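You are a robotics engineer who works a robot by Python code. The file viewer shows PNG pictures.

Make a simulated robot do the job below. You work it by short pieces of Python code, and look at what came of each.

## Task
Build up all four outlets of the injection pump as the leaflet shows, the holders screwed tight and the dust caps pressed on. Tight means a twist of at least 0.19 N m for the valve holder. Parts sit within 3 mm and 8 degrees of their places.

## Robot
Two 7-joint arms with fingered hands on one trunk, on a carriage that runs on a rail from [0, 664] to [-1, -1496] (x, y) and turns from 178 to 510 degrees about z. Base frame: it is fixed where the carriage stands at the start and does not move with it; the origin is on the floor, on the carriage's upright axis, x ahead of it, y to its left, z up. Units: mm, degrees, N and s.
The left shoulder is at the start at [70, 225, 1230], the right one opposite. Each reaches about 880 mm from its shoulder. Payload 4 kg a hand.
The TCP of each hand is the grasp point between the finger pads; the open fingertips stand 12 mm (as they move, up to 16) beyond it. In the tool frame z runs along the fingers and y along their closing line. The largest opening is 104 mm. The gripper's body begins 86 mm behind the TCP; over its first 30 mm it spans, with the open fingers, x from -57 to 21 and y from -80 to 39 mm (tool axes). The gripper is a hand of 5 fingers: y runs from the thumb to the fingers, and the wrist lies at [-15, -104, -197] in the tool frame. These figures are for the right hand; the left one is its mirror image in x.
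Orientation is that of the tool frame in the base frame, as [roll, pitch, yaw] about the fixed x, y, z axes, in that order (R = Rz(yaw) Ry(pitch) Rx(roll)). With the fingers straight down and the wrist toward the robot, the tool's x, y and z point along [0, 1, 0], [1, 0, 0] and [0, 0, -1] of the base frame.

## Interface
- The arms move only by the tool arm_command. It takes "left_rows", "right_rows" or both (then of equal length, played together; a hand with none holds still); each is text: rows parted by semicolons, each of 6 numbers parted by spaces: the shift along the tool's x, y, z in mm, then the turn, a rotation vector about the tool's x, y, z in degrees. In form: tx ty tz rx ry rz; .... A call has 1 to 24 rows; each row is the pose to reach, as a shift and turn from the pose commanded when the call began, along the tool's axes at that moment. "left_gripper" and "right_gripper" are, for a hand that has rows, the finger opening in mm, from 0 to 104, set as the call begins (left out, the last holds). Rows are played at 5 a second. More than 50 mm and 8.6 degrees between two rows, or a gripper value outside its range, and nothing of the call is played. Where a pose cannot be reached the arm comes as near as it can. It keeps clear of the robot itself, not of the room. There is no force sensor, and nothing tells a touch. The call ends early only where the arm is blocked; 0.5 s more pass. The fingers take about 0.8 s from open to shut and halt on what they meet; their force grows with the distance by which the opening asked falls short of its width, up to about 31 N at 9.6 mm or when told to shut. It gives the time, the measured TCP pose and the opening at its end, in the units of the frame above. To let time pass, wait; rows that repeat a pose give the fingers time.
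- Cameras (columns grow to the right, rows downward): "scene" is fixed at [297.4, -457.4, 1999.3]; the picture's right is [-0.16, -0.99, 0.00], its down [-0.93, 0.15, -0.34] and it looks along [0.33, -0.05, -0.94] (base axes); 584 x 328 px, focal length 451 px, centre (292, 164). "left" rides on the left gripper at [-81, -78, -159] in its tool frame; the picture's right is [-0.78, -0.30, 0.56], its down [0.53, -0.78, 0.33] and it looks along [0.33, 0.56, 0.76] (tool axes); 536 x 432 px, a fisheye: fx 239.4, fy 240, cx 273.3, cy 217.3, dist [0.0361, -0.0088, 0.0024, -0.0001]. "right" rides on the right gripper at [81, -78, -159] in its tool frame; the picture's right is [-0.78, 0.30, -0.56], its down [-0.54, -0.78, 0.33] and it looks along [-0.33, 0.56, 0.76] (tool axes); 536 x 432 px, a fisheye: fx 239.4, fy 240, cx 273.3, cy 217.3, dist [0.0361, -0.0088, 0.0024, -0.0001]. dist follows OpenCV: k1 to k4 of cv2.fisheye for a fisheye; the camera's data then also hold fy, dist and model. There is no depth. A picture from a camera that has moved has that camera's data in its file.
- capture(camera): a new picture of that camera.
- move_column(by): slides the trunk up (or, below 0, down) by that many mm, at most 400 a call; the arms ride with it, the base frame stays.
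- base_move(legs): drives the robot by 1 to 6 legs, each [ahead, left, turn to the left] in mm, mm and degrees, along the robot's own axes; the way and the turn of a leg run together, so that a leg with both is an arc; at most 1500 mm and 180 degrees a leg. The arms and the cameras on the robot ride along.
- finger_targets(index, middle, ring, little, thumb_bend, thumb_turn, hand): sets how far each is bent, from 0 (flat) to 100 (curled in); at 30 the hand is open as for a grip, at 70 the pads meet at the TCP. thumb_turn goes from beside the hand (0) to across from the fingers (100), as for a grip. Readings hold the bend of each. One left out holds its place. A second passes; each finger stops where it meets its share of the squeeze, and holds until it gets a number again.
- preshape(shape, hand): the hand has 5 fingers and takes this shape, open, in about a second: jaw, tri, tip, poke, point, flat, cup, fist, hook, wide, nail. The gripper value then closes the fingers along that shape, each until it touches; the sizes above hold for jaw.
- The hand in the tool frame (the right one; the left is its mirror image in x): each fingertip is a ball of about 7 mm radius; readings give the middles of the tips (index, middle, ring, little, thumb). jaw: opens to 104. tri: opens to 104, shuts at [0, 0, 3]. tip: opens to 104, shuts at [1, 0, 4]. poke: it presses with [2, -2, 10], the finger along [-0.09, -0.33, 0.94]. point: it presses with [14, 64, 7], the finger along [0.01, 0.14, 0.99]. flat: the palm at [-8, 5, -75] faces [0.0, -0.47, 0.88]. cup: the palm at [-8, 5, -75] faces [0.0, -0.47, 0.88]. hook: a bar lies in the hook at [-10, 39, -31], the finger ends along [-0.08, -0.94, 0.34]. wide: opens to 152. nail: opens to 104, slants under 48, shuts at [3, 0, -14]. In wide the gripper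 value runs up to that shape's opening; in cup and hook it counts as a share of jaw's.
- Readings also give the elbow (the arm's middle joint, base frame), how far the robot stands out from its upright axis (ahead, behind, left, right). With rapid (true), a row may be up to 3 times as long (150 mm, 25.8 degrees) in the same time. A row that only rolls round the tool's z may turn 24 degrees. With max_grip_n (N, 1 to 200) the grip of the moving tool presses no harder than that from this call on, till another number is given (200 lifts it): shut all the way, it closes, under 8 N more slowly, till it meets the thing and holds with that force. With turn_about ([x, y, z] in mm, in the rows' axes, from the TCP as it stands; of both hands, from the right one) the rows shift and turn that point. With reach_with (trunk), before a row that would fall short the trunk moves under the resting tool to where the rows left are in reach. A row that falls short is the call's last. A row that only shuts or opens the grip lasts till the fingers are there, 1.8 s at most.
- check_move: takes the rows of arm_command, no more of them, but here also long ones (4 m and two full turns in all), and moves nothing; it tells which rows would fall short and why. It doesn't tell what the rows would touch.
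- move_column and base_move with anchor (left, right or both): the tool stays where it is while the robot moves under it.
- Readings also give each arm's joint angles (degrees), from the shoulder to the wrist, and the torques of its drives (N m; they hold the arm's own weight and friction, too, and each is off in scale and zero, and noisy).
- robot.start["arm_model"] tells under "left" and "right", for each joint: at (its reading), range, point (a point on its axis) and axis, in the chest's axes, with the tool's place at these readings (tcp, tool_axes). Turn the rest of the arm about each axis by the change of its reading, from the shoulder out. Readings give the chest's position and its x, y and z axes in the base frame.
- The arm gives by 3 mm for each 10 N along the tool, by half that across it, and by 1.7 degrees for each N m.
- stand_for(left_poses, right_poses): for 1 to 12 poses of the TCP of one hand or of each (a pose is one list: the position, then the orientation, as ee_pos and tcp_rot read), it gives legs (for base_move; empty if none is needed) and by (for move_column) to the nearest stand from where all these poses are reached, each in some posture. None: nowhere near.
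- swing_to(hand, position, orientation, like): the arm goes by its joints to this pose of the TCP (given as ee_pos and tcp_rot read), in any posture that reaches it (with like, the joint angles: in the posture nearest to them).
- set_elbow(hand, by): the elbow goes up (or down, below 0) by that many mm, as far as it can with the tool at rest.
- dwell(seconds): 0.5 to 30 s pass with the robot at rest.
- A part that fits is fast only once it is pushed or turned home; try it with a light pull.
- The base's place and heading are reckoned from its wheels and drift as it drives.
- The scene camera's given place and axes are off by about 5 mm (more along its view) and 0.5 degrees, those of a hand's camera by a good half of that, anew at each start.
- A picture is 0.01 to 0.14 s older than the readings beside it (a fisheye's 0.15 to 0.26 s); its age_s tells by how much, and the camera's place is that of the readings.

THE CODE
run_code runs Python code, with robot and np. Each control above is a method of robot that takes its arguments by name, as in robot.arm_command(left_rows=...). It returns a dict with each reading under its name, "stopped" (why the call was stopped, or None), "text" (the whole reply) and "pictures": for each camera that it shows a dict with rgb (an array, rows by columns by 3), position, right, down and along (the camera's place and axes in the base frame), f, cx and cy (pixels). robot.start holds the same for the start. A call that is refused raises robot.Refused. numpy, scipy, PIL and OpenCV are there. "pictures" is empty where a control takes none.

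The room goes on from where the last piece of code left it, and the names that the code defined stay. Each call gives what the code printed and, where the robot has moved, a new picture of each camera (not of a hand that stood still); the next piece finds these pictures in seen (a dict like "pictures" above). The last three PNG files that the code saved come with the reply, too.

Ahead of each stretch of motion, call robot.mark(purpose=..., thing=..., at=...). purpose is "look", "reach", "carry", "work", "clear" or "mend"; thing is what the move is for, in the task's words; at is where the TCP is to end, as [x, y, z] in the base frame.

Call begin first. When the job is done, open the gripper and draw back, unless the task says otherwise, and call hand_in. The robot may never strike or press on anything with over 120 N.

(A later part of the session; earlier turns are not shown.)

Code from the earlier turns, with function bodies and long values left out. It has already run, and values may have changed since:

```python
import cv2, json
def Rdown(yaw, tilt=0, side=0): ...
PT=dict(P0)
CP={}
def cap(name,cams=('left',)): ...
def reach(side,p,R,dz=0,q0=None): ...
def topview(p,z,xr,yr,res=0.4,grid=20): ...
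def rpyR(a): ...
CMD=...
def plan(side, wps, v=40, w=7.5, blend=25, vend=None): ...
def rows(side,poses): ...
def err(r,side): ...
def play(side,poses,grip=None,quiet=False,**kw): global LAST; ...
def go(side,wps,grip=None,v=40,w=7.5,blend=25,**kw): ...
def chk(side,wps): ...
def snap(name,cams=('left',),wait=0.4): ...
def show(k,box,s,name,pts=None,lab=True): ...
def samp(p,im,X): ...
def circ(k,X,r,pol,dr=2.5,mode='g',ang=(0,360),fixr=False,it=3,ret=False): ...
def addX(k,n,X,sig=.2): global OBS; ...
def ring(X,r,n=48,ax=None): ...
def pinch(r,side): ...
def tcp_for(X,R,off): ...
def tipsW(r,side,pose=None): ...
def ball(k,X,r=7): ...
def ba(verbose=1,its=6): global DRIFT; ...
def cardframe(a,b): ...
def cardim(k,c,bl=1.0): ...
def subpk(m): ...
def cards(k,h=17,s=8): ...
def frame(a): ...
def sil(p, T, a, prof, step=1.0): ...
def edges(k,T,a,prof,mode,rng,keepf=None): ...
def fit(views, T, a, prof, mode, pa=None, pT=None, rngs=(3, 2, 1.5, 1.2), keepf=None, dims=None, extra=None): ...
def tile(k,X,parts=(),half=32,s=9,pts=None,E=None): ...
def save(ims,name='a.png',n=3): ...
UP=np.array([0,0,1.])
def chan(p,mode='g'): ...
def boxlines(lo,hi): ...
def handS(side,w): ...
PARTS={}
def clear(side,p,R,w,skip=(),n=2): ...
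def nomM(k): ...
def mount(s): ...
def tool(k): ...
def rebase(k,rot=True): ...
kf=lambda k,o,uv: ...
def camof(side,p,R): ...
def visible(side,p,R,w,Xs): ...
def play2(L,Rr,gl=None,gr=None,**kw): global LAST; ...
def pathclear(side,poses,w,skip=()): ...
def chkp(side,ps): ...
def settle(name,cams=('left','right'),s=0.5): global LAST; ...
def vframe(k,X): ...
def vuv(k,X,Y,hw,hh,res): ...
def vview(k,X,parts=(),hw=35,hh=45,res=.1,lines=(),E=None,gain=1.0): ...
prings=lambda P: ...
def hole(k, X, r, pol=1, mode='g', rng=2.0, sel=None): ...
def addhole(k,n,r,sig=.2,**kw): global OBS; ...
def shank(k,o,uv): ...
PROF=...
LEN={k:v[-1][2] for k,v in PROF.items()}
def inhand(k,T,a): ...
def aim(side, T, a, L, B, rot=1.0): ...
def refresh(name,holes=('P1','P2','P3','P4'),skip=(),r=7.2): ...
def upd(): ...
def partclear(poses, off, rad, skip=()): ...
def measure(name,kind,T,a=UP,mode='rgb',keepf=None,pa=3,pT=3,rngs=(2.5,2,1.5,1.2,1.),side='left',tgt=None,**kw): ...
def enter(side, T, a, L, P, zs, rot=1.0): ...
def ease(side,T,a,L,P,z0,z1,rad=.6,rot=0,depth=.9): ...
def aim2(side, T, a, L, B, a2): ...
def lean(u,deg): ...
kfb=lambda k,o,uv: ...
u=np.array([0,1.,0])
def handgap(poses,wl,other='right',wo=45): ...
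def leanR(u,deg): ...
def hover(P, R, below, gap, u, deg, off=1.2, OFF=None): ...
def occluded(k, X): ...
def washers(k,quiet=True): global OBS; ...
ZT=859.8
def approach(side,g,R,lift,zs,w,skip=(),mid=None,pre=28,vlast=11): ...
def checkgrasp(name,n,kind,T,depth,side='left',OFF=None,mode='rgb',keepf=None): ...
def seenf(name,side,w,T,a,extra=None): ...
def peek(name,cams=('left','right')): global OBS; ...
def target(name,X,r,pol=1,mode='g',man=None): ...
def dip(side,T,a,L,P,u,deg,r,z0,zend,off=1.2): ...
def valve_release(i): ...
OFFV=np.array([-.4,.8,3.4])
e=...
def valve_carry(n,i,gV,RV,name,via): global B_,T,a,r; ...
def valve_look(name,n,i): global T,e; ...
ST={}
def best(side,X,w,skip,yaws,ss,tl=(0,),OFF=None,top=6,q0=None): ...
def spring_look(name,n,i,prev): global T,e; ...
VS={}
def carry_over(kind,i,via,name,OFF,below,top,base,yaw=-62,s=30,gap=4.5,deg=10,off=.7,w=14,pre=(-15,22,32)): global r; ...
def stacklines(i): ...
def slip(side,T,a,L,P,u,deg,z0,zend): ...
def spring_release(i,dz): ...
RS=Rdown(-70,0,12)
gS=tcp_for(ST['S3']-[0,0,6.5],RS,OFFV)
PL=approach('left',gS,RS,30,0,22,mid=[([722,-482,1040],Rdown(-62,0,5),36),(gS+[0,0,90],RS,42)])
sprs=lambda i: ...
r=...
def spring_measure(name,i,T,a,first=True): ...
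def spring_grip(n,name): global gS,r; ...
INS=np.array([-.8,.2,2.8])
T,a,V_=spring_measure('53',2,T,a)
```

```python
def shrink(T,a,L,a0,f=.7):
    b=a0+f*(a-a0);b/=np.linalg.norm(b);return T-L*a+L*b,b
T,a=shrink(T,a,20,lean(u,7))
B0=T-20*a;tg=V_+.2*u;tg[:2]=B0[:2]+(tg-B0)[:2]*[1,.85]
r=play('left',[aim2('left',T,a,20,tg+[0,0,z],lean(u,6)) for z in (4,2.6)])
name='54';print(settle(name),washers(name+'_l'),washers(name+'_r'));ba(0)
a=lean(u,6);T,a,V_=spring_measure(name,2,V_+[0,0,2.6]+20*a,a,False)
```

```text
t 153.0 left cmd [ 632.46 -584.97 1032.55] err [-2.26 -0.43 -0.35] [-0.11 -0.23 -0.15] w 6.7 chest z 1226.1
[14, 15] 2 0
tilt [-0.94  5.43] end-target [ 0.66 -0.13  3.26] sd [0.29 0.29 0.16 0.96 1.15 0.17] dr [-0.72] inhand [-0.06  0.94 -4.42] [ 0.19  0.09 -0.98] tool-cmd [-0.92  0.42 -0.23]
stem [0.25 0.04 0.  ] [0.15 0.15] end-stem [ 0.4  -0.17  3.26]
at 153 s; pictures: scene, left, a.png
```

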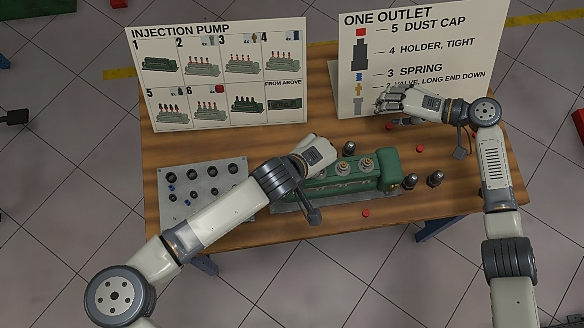

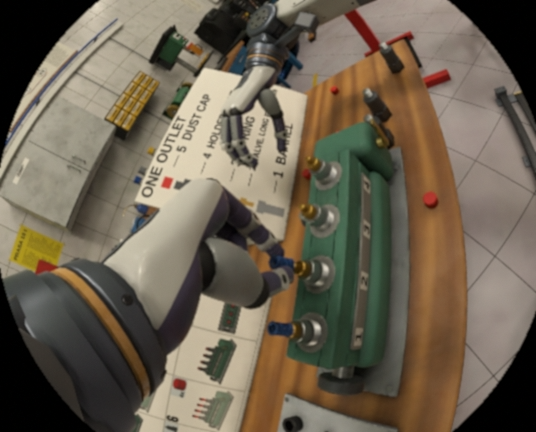

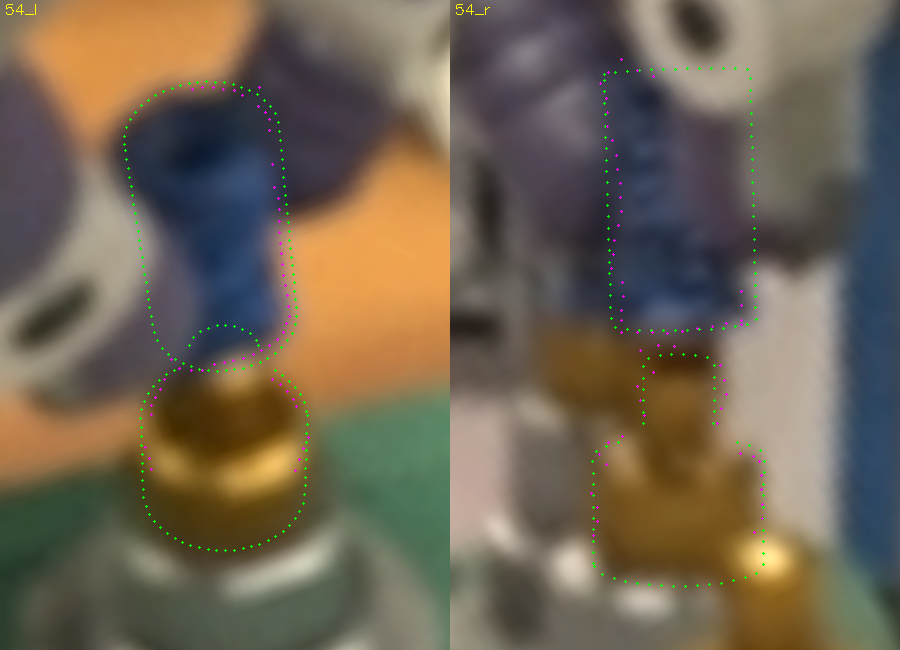

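```python
PROF['spring']=[(5.7,0,20)]
def measure(name,kind,T,a=UP,mode='rgb',keepf=None,pa=3,pT=3,rngs=(2.5,2,1.5,1.2,1.),side='left',tgt=None,**kw):
    T,a=fit([name+'_l',name+'_r'],T,a,PROF[kind],mode,pa=pa,pT=pT,dims=kind!='spring',keepf=keepf,rngs=rngs,**kw)
    B=T-LEN[kind]*a;ih=inhand(name+'_'+side[0],T,a)
    print('tilt',a[:2]*57.3,'end-target',B-tgt,'sd',fit.sd,'dr',fit.dr,'inhand',ih[0],ih[1],'tool-cmd',tool(name+'_'+side[0])[0]-CMD[side][0])
    return T,a
T=T+[-.2,.5,0];VS[2]=V_
r=slip('left',T,a,20,V_,u,6,1.8,-5.5);peek('55')
save([vview(k,VS[2]+[0,0,2],[(VS[2]+[0,0,14.5],UP,PROF['spring']),(VS[2],UP,PROF['vtop'])],hw=20,hh=24,res=.09,gain=1.3) for k in['55_l','55_r']])
print('S2');best('left',ST['S2']-[0,0,6.5],21,['S2','table','tray'],[-125,-115,-105,15,25,35],[10,20,30],top=8)
```

```text
t 155.4 left cmd [ 632.51 -586.79 1023.84] err [-0.51  0.09 -0.74] [ 0.11 -0.16  0.12] w 6.7 chest z 1226.1
left tool-cmd [-1.05 -1.42  0.04]
right tool-cmd [-0.52  0.25  1.57]
S2
   (35, 10, 0) [(10.4, 'ss1', 1), (10.9, 'sp1', 7)] [ 40.  30. -35.  87.   8. -95.  55.]
   (35, 20, 0) [(9.3, 'ss1', 1), (10.9, 'sp1', 7)] [  45.   27.  -41.   81.    4. -100.   51.]
   (35, 30, 0) [(8.1, 'ss1', 1), (11.0, 'sp1', 7)] [  50.   24.  -49.   74.    2. -104.   49.]
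   (25, 10, 0) [(7.5, 'ss1', 1), (10.8, 'sp1', 7)] [ 39.  33. -35.  90.  12. -89.  48.]
   (-105, 10, 0) [(6.9, 'ss1', 0), (7.3, 'ss0', 8)] [  55.   34.  -35.   48.   85.  -94. -106.]
   (-105, 20, 0) [(6.8, 'ss1', 0), (7.4, 'ss0', 7)] [  48.   39.  -31.   60.   89.  -86. -109.]
   (-105, 30, 0) [(6.7, 'ss1', 0), (7.5, 'ss0', 7)] [  40.   42.  -26.   68.   91.  -79. -114.]
   (-125, 10, 0) [(6.6, 'ss0', 8), (12.4, 'ss1', 0)] [  65.   26.  -38.   29.   79. -105. -131.]
at 155 s; pictures: scene, left, a.png
```

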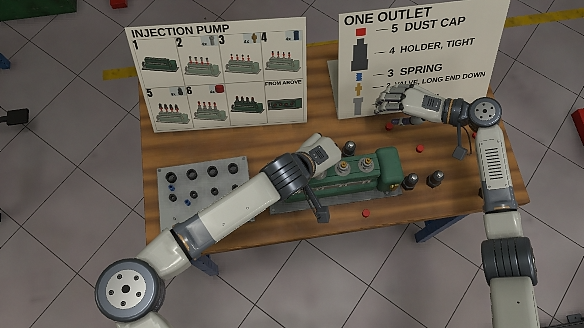

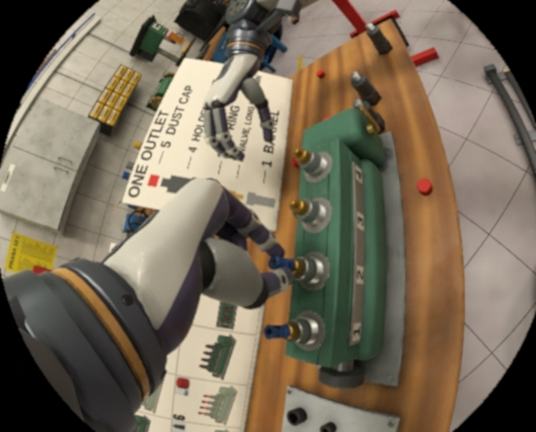

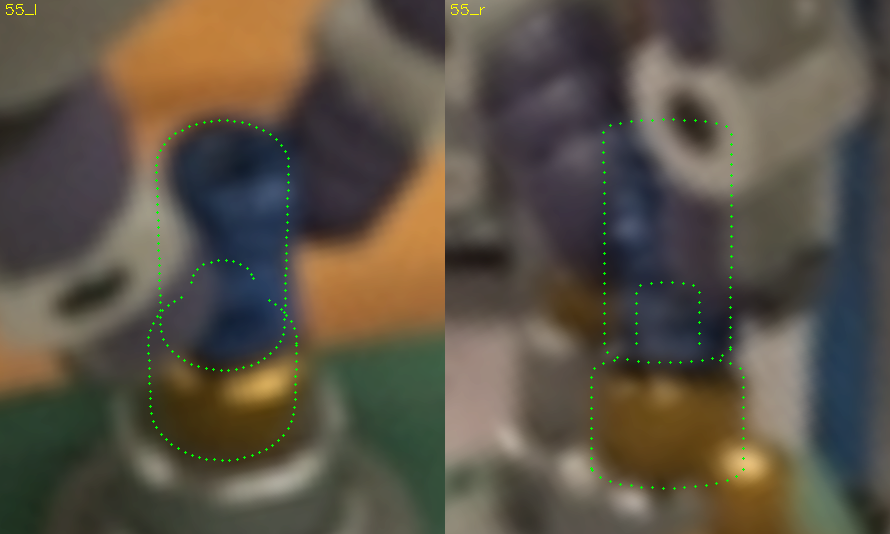

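```python
spring_release(2,2.2)
RS=Rdown(30,0,12);gS=tcp_for(ST['S2']-[0,0,6.5],RS,OFFV);print(clear('left',gS,RS,22,['S2','table','tray'],3),reach('left',gS,RS))
PL=approach('left',gS,RS,42,0,22,mid=[([630,-440,1065],Rdown(-25,0,12),42),(gS+[0,-8,95],RS,42)])
if chkp('left',PL):
    robot.mark(purpose='reach',thing='spring',at=list(gS))
    r=play('left',PL);spring_look('56','S2',2,sprs(2)+sprs(1))
```

```text
t 157.2 left cmd [ 632.51 -586.79 1021.64] err [-1.41 -1.11  0.26] [ 0.14 -0.03  0.14] w 21.9 chest z 1226.1
[(8.9, 'ss1', 1), (10.2, 'sp1', 7), (13.1, 'ss0', 0)] (array([ 46.56,  36.53, -48.43,  87.71,  17.38, -91.72,  58.54]), np.float64(0.007573263159784312))
21 [(2.2, 'v2'), (9.7, 'v2'), (24.2, 'v2'), (27.2, 'v1'), (27.7, 'v1'), (31.0, 'v1'), (47.2, 'v1'), (71.3, 'v1'), (93.2, 'v1'), (110.2, 'upper'), (126.8, 'upper'), (128.5, 'ss2'), (116.6, 'ss2'), (106.8, 'ss2'), (92.7, 'S2'), (74.8, 'S2'), (39.9, 'S2'), (15.4, 'S2'), (7.4, 'S2'), (4.3, 'S2'), (4.3, 'S2')]
every row is in reach
t 161.8 left cmd [ 630.42 -252.87  887.41] err [-0.82 -2.13  0.89] [0.  0.  0.1] w 21.9 chest z 1230.6
[3, 16]
S2 seen-map [ 0.14 -1.03  0.  ] tool-cmd [-0.27 -1.87  0.66] error [ 0.41  0.83 -0.66] in tool [0.37 0.77 0.76]
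at 162 s; pictures: scene, left, a.png
```

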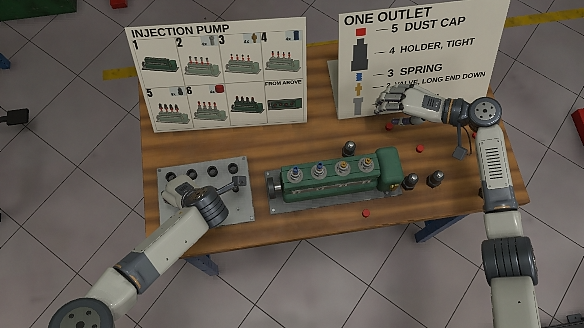

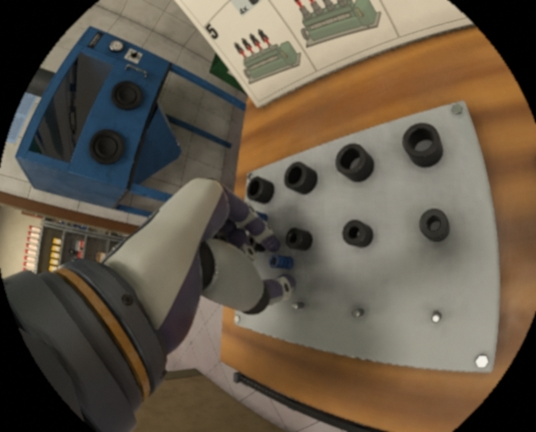

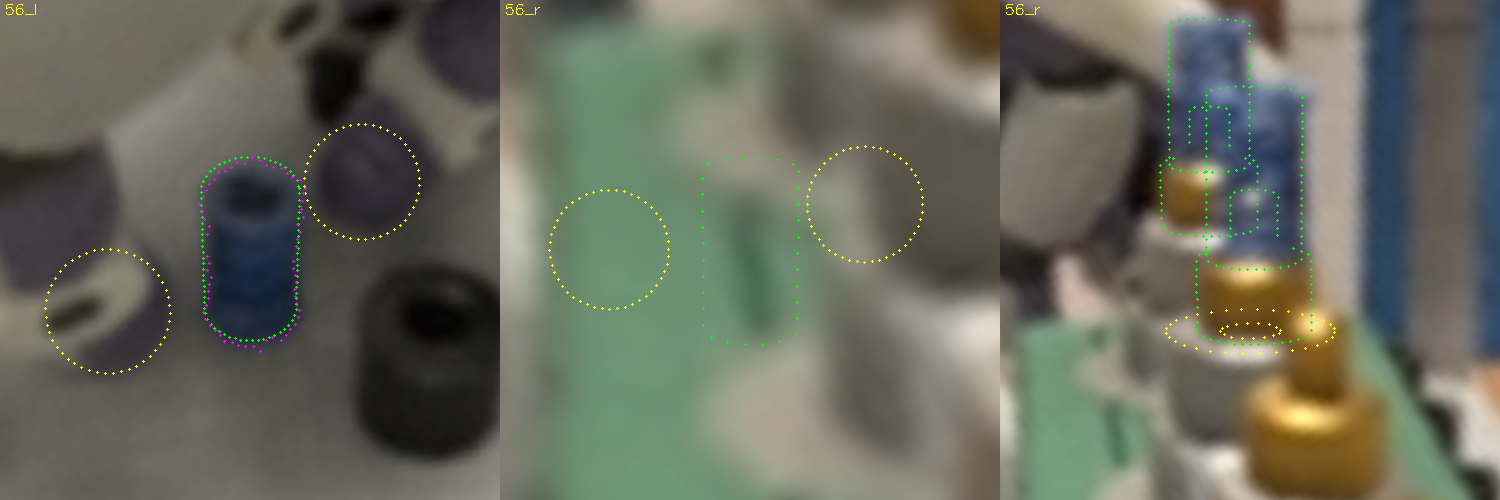

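```python
spring_grip('S2','56');INS=np.array([-1,.1,2.4])
T,a=carry_over('spring',3,[(gS+[0,0,26],RS,12),(gS+[-10,-90,150],Rdown(5,0,12),42),([598,-540,1066],Rdown(-40,0,12),42)],'57',INS,13.5,6.5,VS[3],yaw=-55,s=12,gap=4.5,deg=7,off=-.2,w=12,pre=(-14,10,26))
T,a,V_=spring_measure('57',3,T,a)
```

```text
rebase 56_l [-0.27 -1.87  0.66] [ 0.07 -0.02  0.09]
t 163.1 left cmd [ 630.56 -253.9   887.41] err [ 0.24  0.7  -0.11] [ 0.  -0.   0.1] w 5.0 chest z 1230.6
[[-1.1, 10.7, 5.4], [8.3, -3.9, -47.5], [25.1, -7.9, -55.1], [36.3, -8.4, -61.7], [-0.1, -13.9, 2.8]]
19 (7.9, 'ss1', 0, 0) [(5.6, 'tray'), (9.6, 'ss1'), (12.2, 'ss1'), (43.1, 'ss1'), (75.2, 'sb1'), (107.3, 'sb1'), (103.3, 'disc'), (100.2, 'disc'), (79.5, 'upper'), (61.3, 'upper'), (42.7, 'P1'), (23.8, 'v1'), (21.5, 'v1'), (21.0, 'v2'), (18.5, 'v2'), (23.7, 'v3'), (11.8, 'v3'), (6.3, 'v3'), (3.5, 'v3')] 138.4
every row is in reach
t 167.4 left cmd [ 630.53 -642.46 1034.03] err [-0.73 -0.24 -1.53] [-0.25 -0.02 -0.13] w 7.1 chest z 1222.9
[[-1.1, 10.6, 3.7], [8.7, -1.5, -57.7], [25.6, -5.0, -64.9], [37.3, -5.3, -70.6], [-0.5, -11.7, 3.0]]
[15, 16] 1 0
tilt [0.74 5.99] end-target [0.06 2.   2.42] sd [0.24 0.2  0.12 0.89 1.07] dr [] inhand [ 1.47 -0.05 -3.03] [ 0.21  0.02 -0.98] tool-cmd [-0.65  0.67 -1.27]
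stem [ 0.38  0.36 -0.  ] [0.14 0.16] end-stem [-0.32  1.64  2.42]
at 168 s; pictures: scene, left, a.png
```

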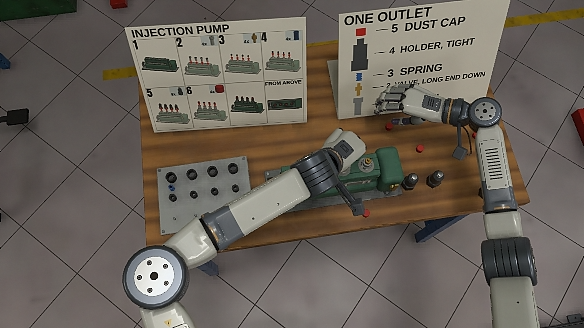

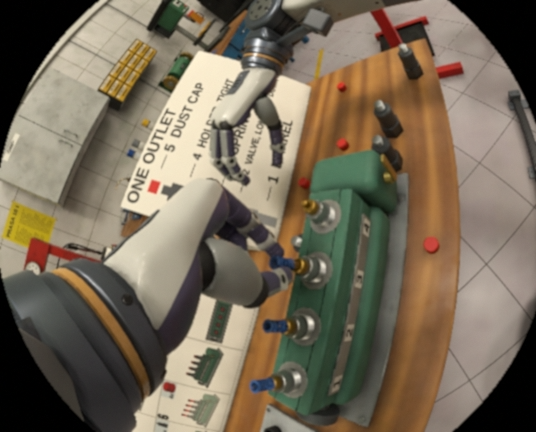

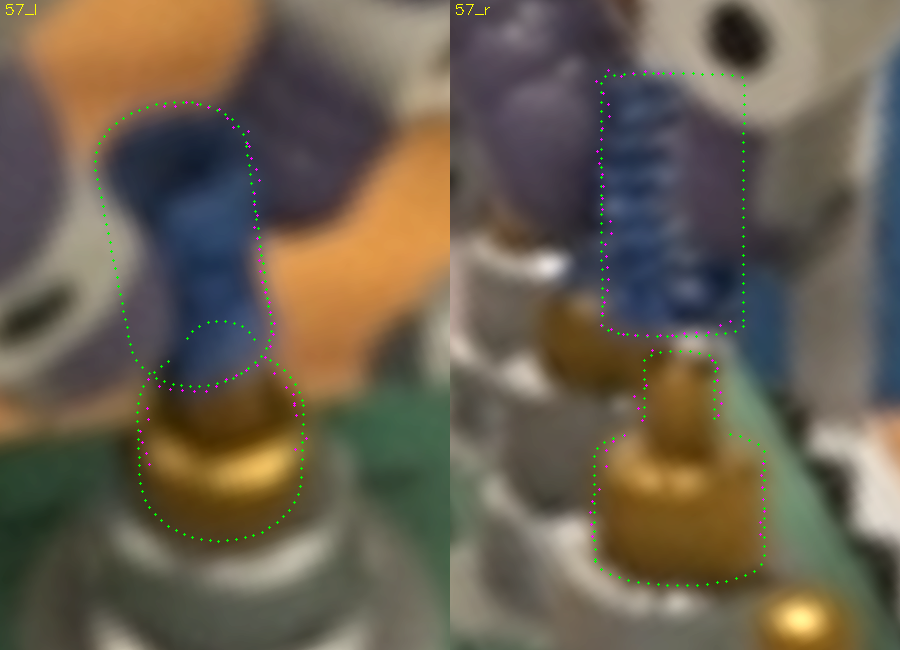

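```python
VS[3]=V_
r=play('left',[aim2('left',T,a,20,V_+[0,o,z],lean(u,d)) for o,z,d in [(.6,2.4,6),(.55,1.3,6),(.5,.3,6),(.4,-.7,6),(.2,-1.8,4.8),(.1,-3,2.7),(.1,-4.2,1),(.1,-5.3,0),(.1,-5.3,0)]]);peek('58')
save([vview(k,VS[3]+[0,0,2],[(VS[3]+[0,0,14.7],UP,PROF['spring']),(VS[3],UP,PROF['vtop'])],hw=20,hh=24,res=.09,gain=1.3) for k in['58_l','58_r']])
```

```text
t 169.8 left cmd [ 630.63 -645.87 1026.27] err [-0.83  0.27 -1.67] [ 0.19 -0.32 -0.13] w 6.6 chest z 1223.0
left tool-cmd [ 0.14  1.86 -1.28]
right tool-cmd [-0.56  0.32  1.57]
at 170 s; pictures: scene, left, a.png
```

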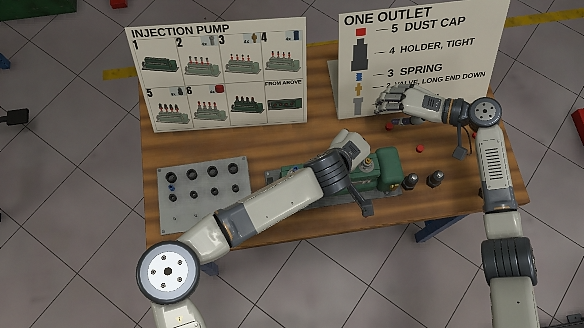

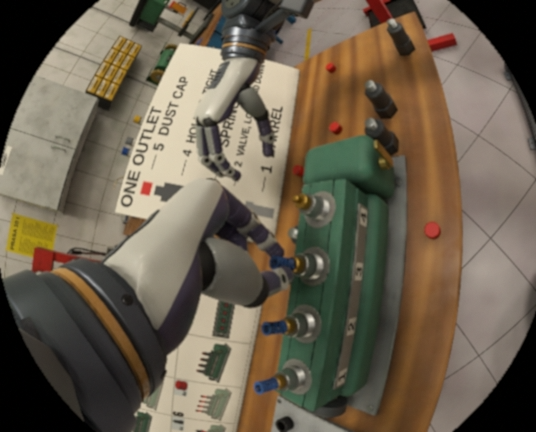

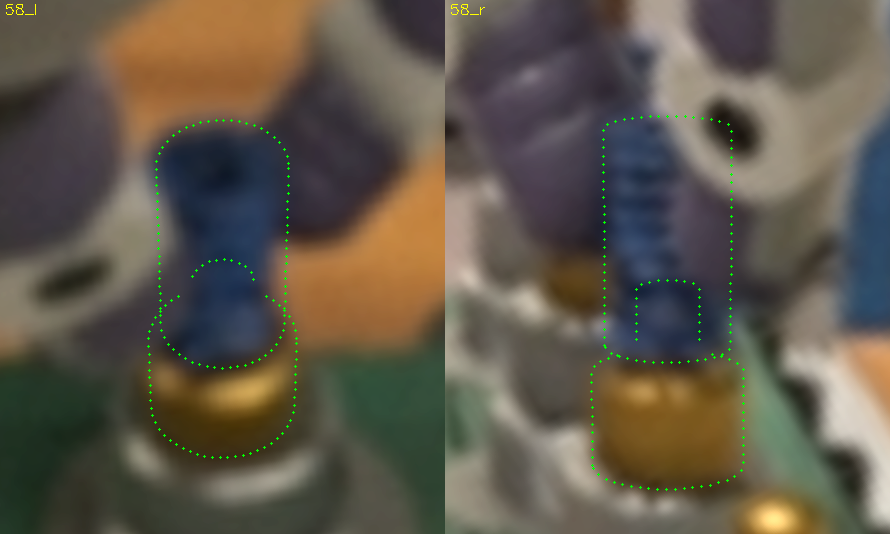

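```python
spring_release(3,2.2)
RS=Rdown(-88,0,25);gS=tcp_for(ST['S1']-[0,0,6.5],RS,OFFV);print(clear('left',gS,RS,22,['S1','table','tray'],3),reach('left',gS,RS))
CMD['left']=(CMD['left'][0]+[-.3,.6,-.8],CMD['left'][1])
PL=approach('left',gS,RS,46,0,22,mid=[([640,-470,1070],Rdown(-65,0,18),44),(gS+[0,-10,95],RS,44)])
if chkp('left',PL):
    robot.mark(purpose='reach',thing='spring',at=list(gS))
    r=play('left',PL);spring_look('59','S1',3,sprs(3))
```

```text
t 171.8 left cmd [ 630.63 -645.87 1024.07] err [-0.53  0.47 -0.47] [ 0.19 -0.32 -0.13] w 20.6 chest z 1223.0
[(12.9, 'sb0', 0), (13.8, 'ss0', 8), (23.4, 'ss1', 2)] (array([  45.36,   35.99,  -20.35,   56.78,   78.89,  -77.47, -102.88]), np.float64(0.03099372119571866))
18 [(2.8, 'v3'), (12.9, 'v3'), (26.9, 'v3'), (32.5, 'v2'), (33.6, 'v1'), (34.3, 'v1'), (47.1, 'v1'), (74.2, 'v1'), (102.9, 'upper'), (127.9, 'disc'), (116.4, 'ss2'), (102.6, 'S1'), (80.4, 'S1'), (45.6, 'S1'), (17.4, 'S1'), (8.4, 'S1'), (4.3, 'S1'), (4.3, 'S1')]
every row is in reach
t 175.9 left cmd [ 675.55 -213.61  887.25] err [-0.85  0.91 -1.25] [-0.1   0.2  -0.04] w 20.6 chest z 1222.8
[8, 15]
S1 seen-map [-0.89  0.25 -0.  ] tool-cmd [-1.06  1.99  0.06] error [ 0.16 -1.74 -0.07] in tool [0.06 1.74 0.1 ]
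at 176 s; pictures: scene, left, a.png
```

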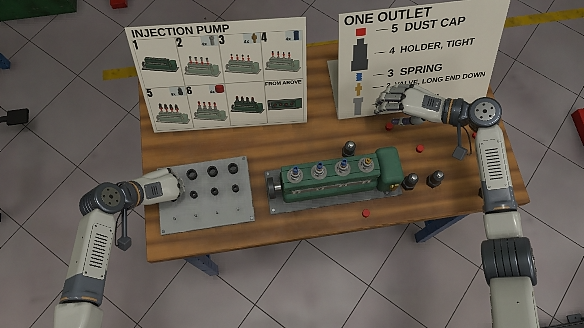

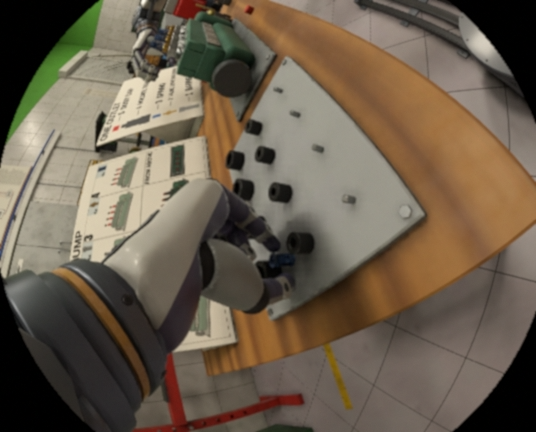

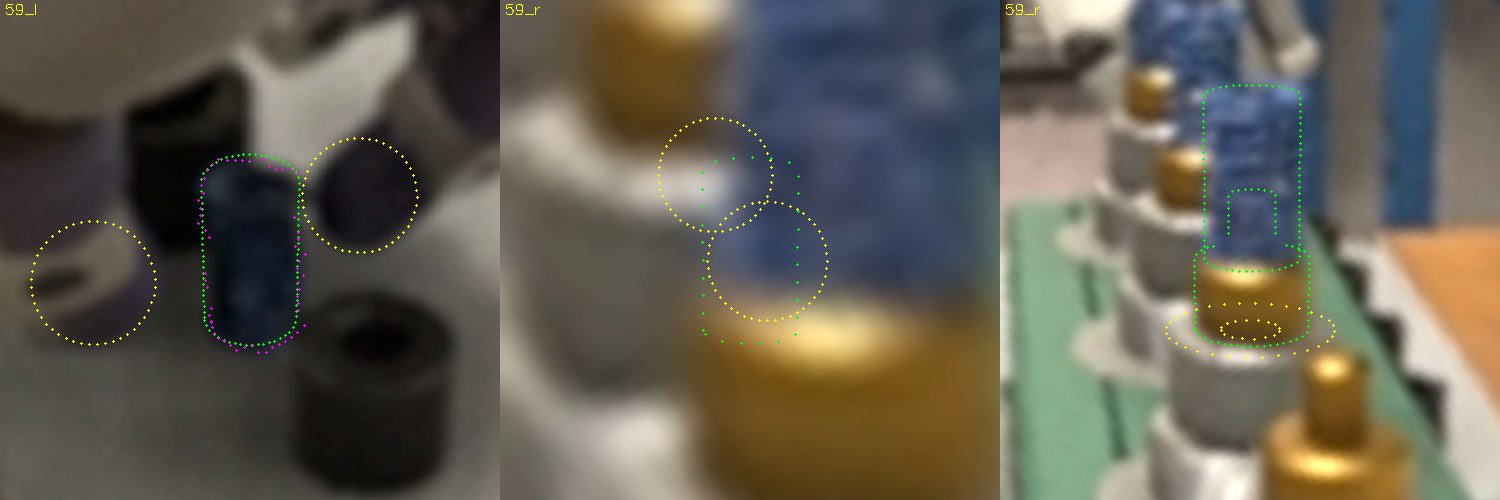

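```python
spring_grip('S1','59');INS=np.array([-.7,.1,2.9]);VS[4][:2]=PT['B4'][:2]+[.1,-.1]
T,a=carry_over('spring',4,[(gS+[0,0,26],RS,12),(gS+[-25,-100,155],Rdown(-78,0,25),44),([598,-590,1068],Rdown(-66,0,25),44)],'60',INS,13.5,6.5,VS[4],yaw=-60,s=25,gap=5,deg=7,off=.3,w=12,pre=(-14,10,26))
T,a,V_=spring_measure('60',4,T,a)
```

```text
rebase 59_l [-1.06  1.99  0.06] [-0.03  0.01  0.09]
t 177.3 left cmd [ 674.65 -213.35  887.25] err [ 2.15 -1.25  1.25] [ 0. -0. -0.] w 5.0 chest z 1222.8
[[-1.0, 9.8, 4.9], [7.7, -2.6, -46.7], [25.8, -6.3, -55.9], [36.0, -7.7, -61.9], [-0.3, -14.2, 5.1]]
19 (11.1, 'v4', 7, 18) [(5.8, 'tray'), (10.2, 'ss0'), (14.7, 'sb0'), (49.0, 'sb0'), (82.6, 'sb0'), (116.2, 'sb0'), (123.6, 'disc'), (105.3, 'disc'), (76.6, 'upper'), (55.7, 'P1'), (21.4, 'v1'), (20.6, 'v1'), (24.1, 'v2'), (23.1, 'v3'), (20.3, 'v3'), (25.8, 'v4'), (13.2, 'v4'), (7.6, 'v4'), (4.7, 'v4')] 95.7
every row is in reach
t 181.5 left cmd [ 629.91 -701.73 1034.93] err [-0.81 -0.27 -0.93] [-0.16  0.09 -0.1 ] w 7.0 chest z 1225.4
[[-1.0, 9.6, 4.1], [8.2, -2.7, -58.7], [26.2, -5.5, -64.7], [37.0, -6.4, -69.6], [0.0, -13.4, 2.5]]
[13, 16] 2 1
tilt [1.15 3.84] end-target [-0.9   0.07  3.11] sd [0.17 0.19 0.11 0.92 0.77] dr [] inhand [ 2.3  -0.23 -2.77] [ 0.41  0.06 -0.91] tool-cmd [-0.61 -1.17 -1.63]
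stem [-0.04 -0.2  -0.  ] [0.09 0.18] end-stem [-0.86  0.27  3.12]
at 182 s; pictures: scene, left, a.png
```

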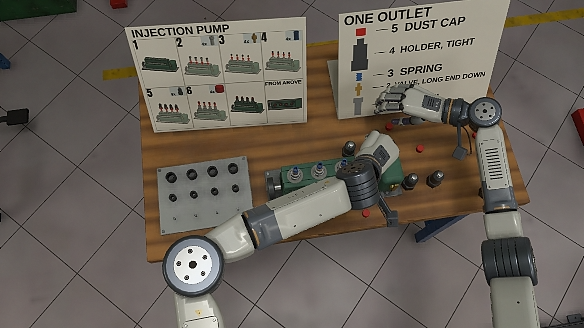

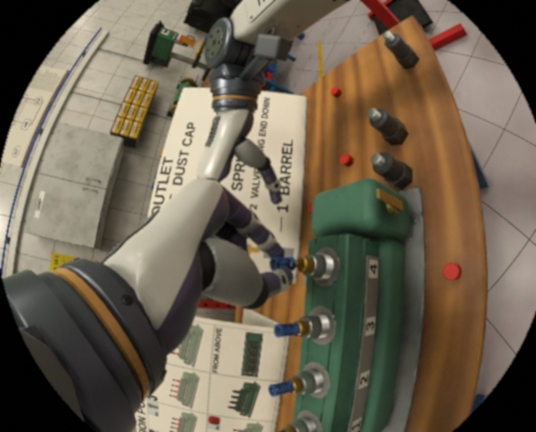

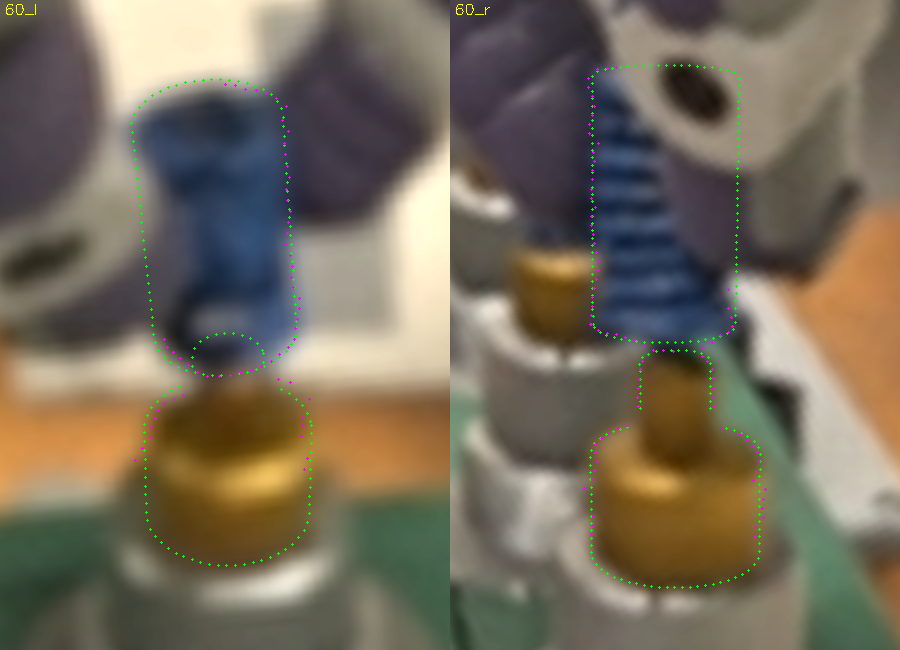

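```python
VS[4]=V_
r=slip('left',T,a,20,V_,u,5,1.9,-5.3);peek('61')
save([vview(k,VS[4]+[0,0,2],[(VS[4]+[0,0,14.7],UP,PROF['spring']),(VS[4],UP,PROF['vtop'])],hw=20,hh=24,res=.09,gain=1.3) for k in['61_l','61_r']],'b.png')
HV={'H1':['48_l','4_l','50_l','60_r'],'H2':['60_l','45_l','28_l','3_r'],'H3':['60_l','45_l','28_l','3_r'],'H4':['60_l','45_l','3_l','3_r']}
PROF['holder']=[(6.3,0,12),(13,12,45),(15.5,45,67)];LEN['holder']=67;HT={};ims=[]
for n,ks in HV.items():
    T0=np.array([*PT[n][:2],ZT+67])
    T_,a_=fit(ks+['0_s'],T0,UP,PROF['holder'],'rgb',pa=.01,pT=[3,3,2],dims=True,rngs=(2,1.5,1.2,1));print(n,T_,T_-T0,fit.sd[:3],fit.dr);HT[n]=T_
    ims+=[vview(k,T_-[0,0,33],[(T_,a_,PROF['holder'])],hw=24,hh=42,res=.14,gain=2) for k in ks[:2]]+([vview(k,T_-[0,0,33],[(T_,a_,PROF['holder'])],hw=24,hh=42,res=.14,gain=2) for k in ks[2:]] if n=='H1' else [])
save(ims,n=5)
```

```text
t 183.8 left cmd [ 630.4  -703.22 1026.57] err [-0.1  -1.08 -0.07] [ 0.01 -0.14 -0.28] w 7.0 chest z 1225.4
left tool-cmd [-0.59 -0.91 -0.36]
right tool-cmd [-0.58  0.17  1.53]
H1 [ 708.08 -688.59  926.63] [ 1.26 -0.01 -0.17] [0.06 0.1  0.18] [0.58 0.68 0.39]
H2 [ 596.08 -828.09  927.54] [0.52 0.2  0.74] [0.17 0.17 0.35] [1.09 0.53 0.56]
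H3 [ 593.62 -894.93  927.32] [1.14 0.43 0.52] [0.15 0.23 0.33] [1.05 0.44 0.66]
H4 [  541.45 -1023.19   927.03] [1.71 0.6  0.23] [0.1  0.25 0.28] [0.91 0.4  0.64]
at 184 s; pictures: scene, left, b.png, a.png
```

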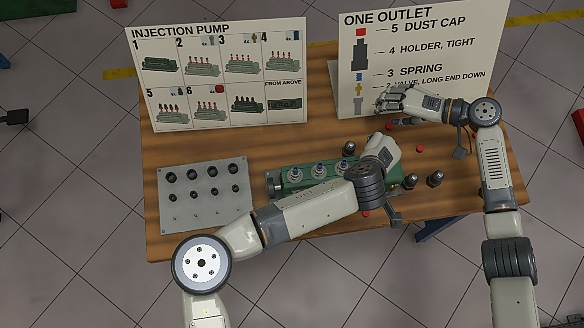

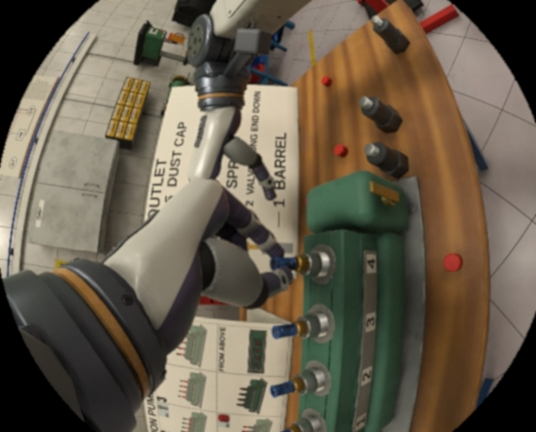

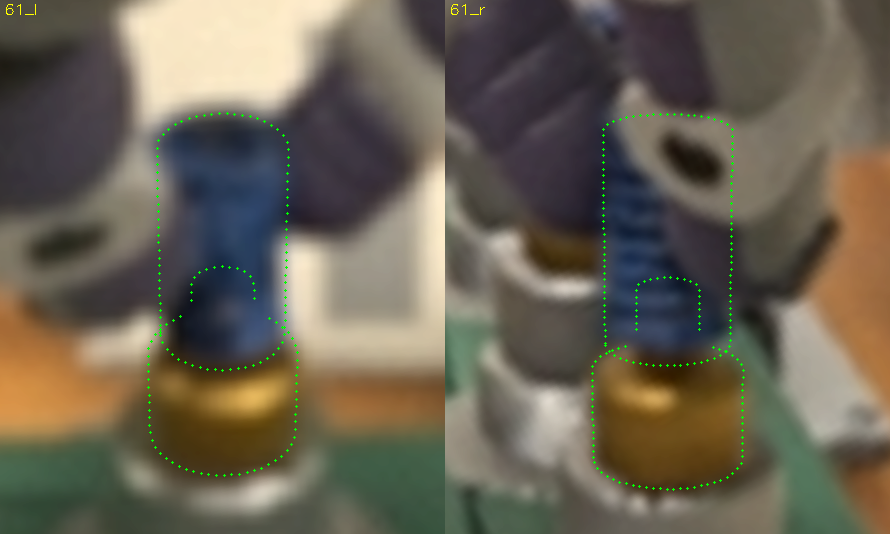

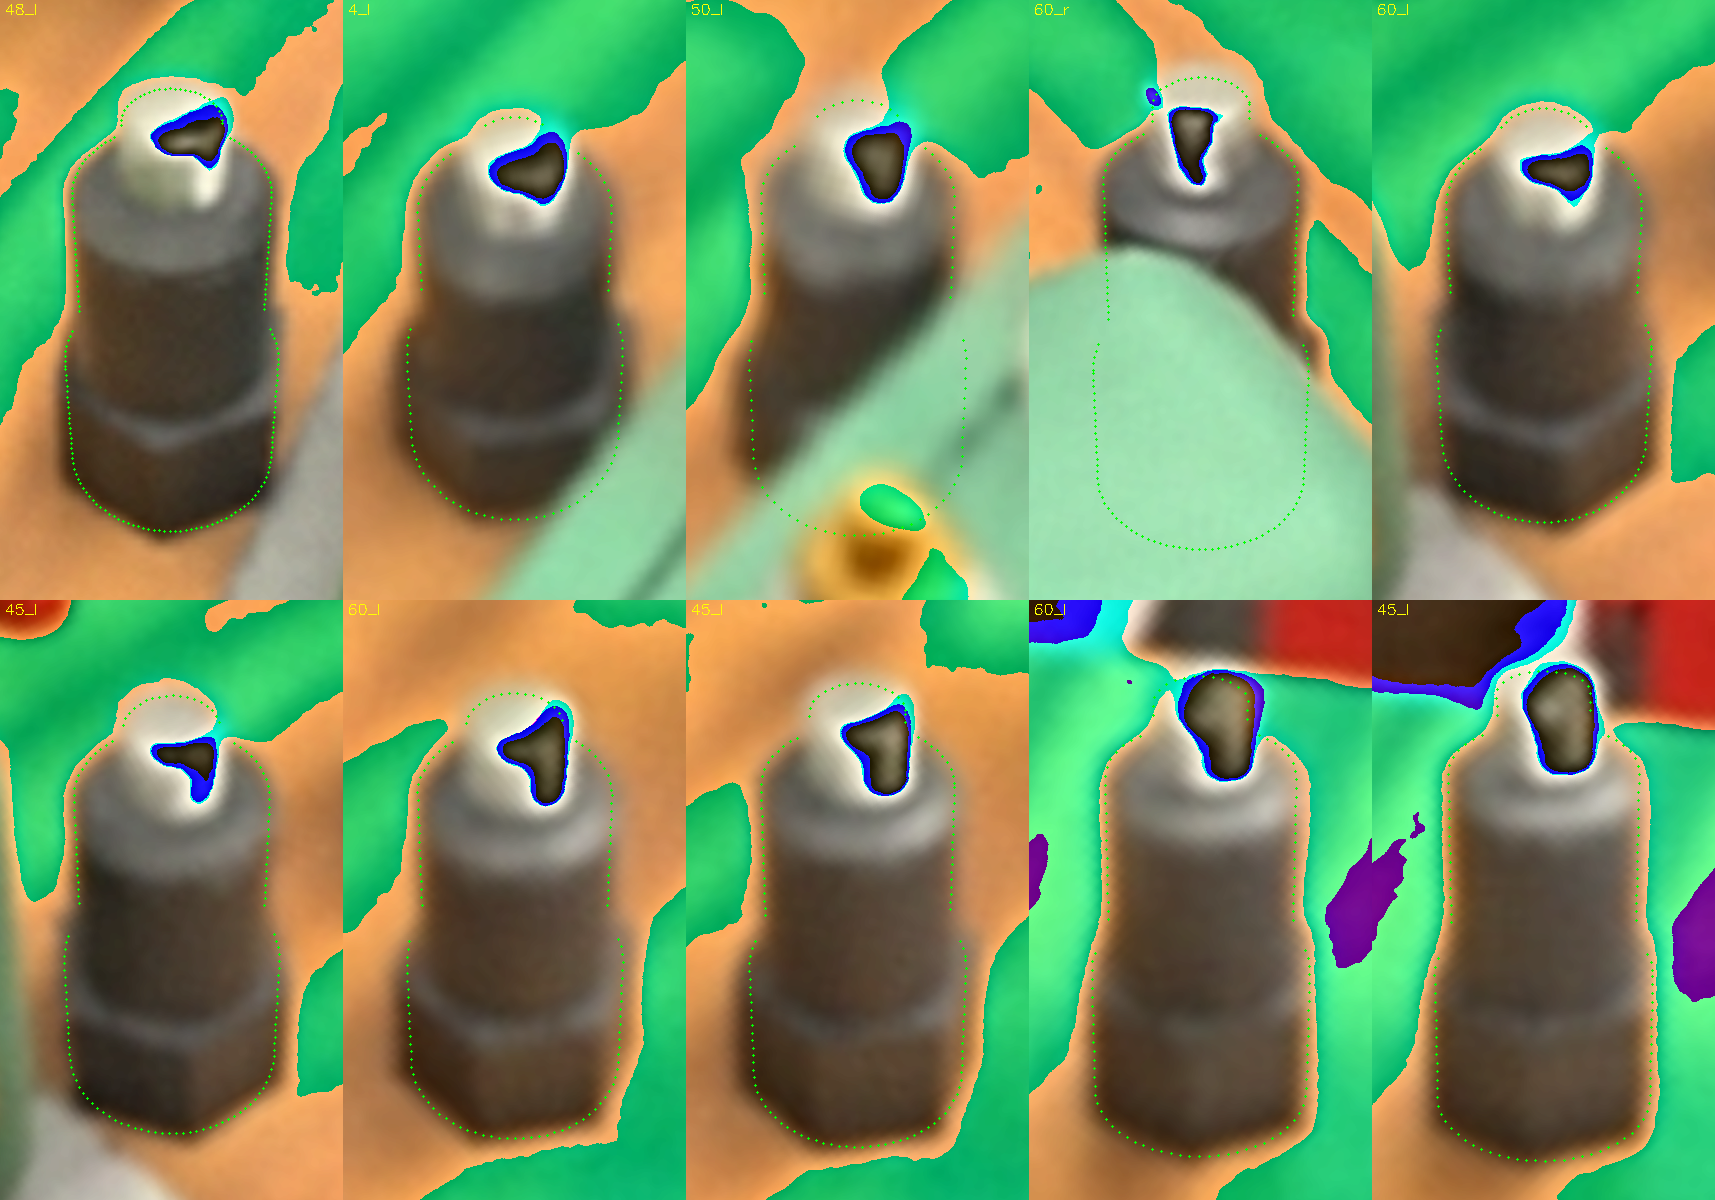

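```python
_vv=vview
def vview(k,X,parts=(),gain=1.,**kw):return _vv(k,X,parts,gain=float(gain),**kw)
spring_release(4,3.0)
PROF['holder']=[(6.7,0,12.3),(13.4,12.3,46),(16.3,46,68.3)];LEN['holder']=68.3
for n in HT:HT[n][2]=ZT+68.3;PARTS[n]=(*HT[n][:2],14,HT[n][2]);PARTS[n+'x']=(*HT[n][:2],18.3,ZT+23)
robot.mark(purpose='reach',thing='valve holder',at=list(HT['H1']-[0,0,22]))
r=robot.preshape(shape='tri',hand='right');LAST=r
print(r['right_fingertips'],r['right_gripper_width'],r['right_bend'],r['right_joint angles'])
snap('62',('right','left'))
show('62_r',(180,130,440,400),4,'a.png');show('62_l',(160,60,320,220),6,'b.png')
```

```text
t 185.7 left cmd [ 630.4  -703.22 1023.57] err [ 0.5  -0.48  0.33] [ 0.01 -0.14 -0.28] w 22.1 chest z 1225.4
[[8.6, 58.4, 3.5], [-9.3, 57.2, 4.1], [-24.6, -7.8, -50.6], [-35.9, -9.4, -57.9], [0.1, -59.0, 2.2]] 96.8 [30.0, 31.0, 92.0, 94.0, 35.0, 98.0] [59.2, 23.1, -21.8, 39.4, 99.4, -70.6, -77.5]
at 187 s; pictures: scene, right, left, a.png, b.png
```

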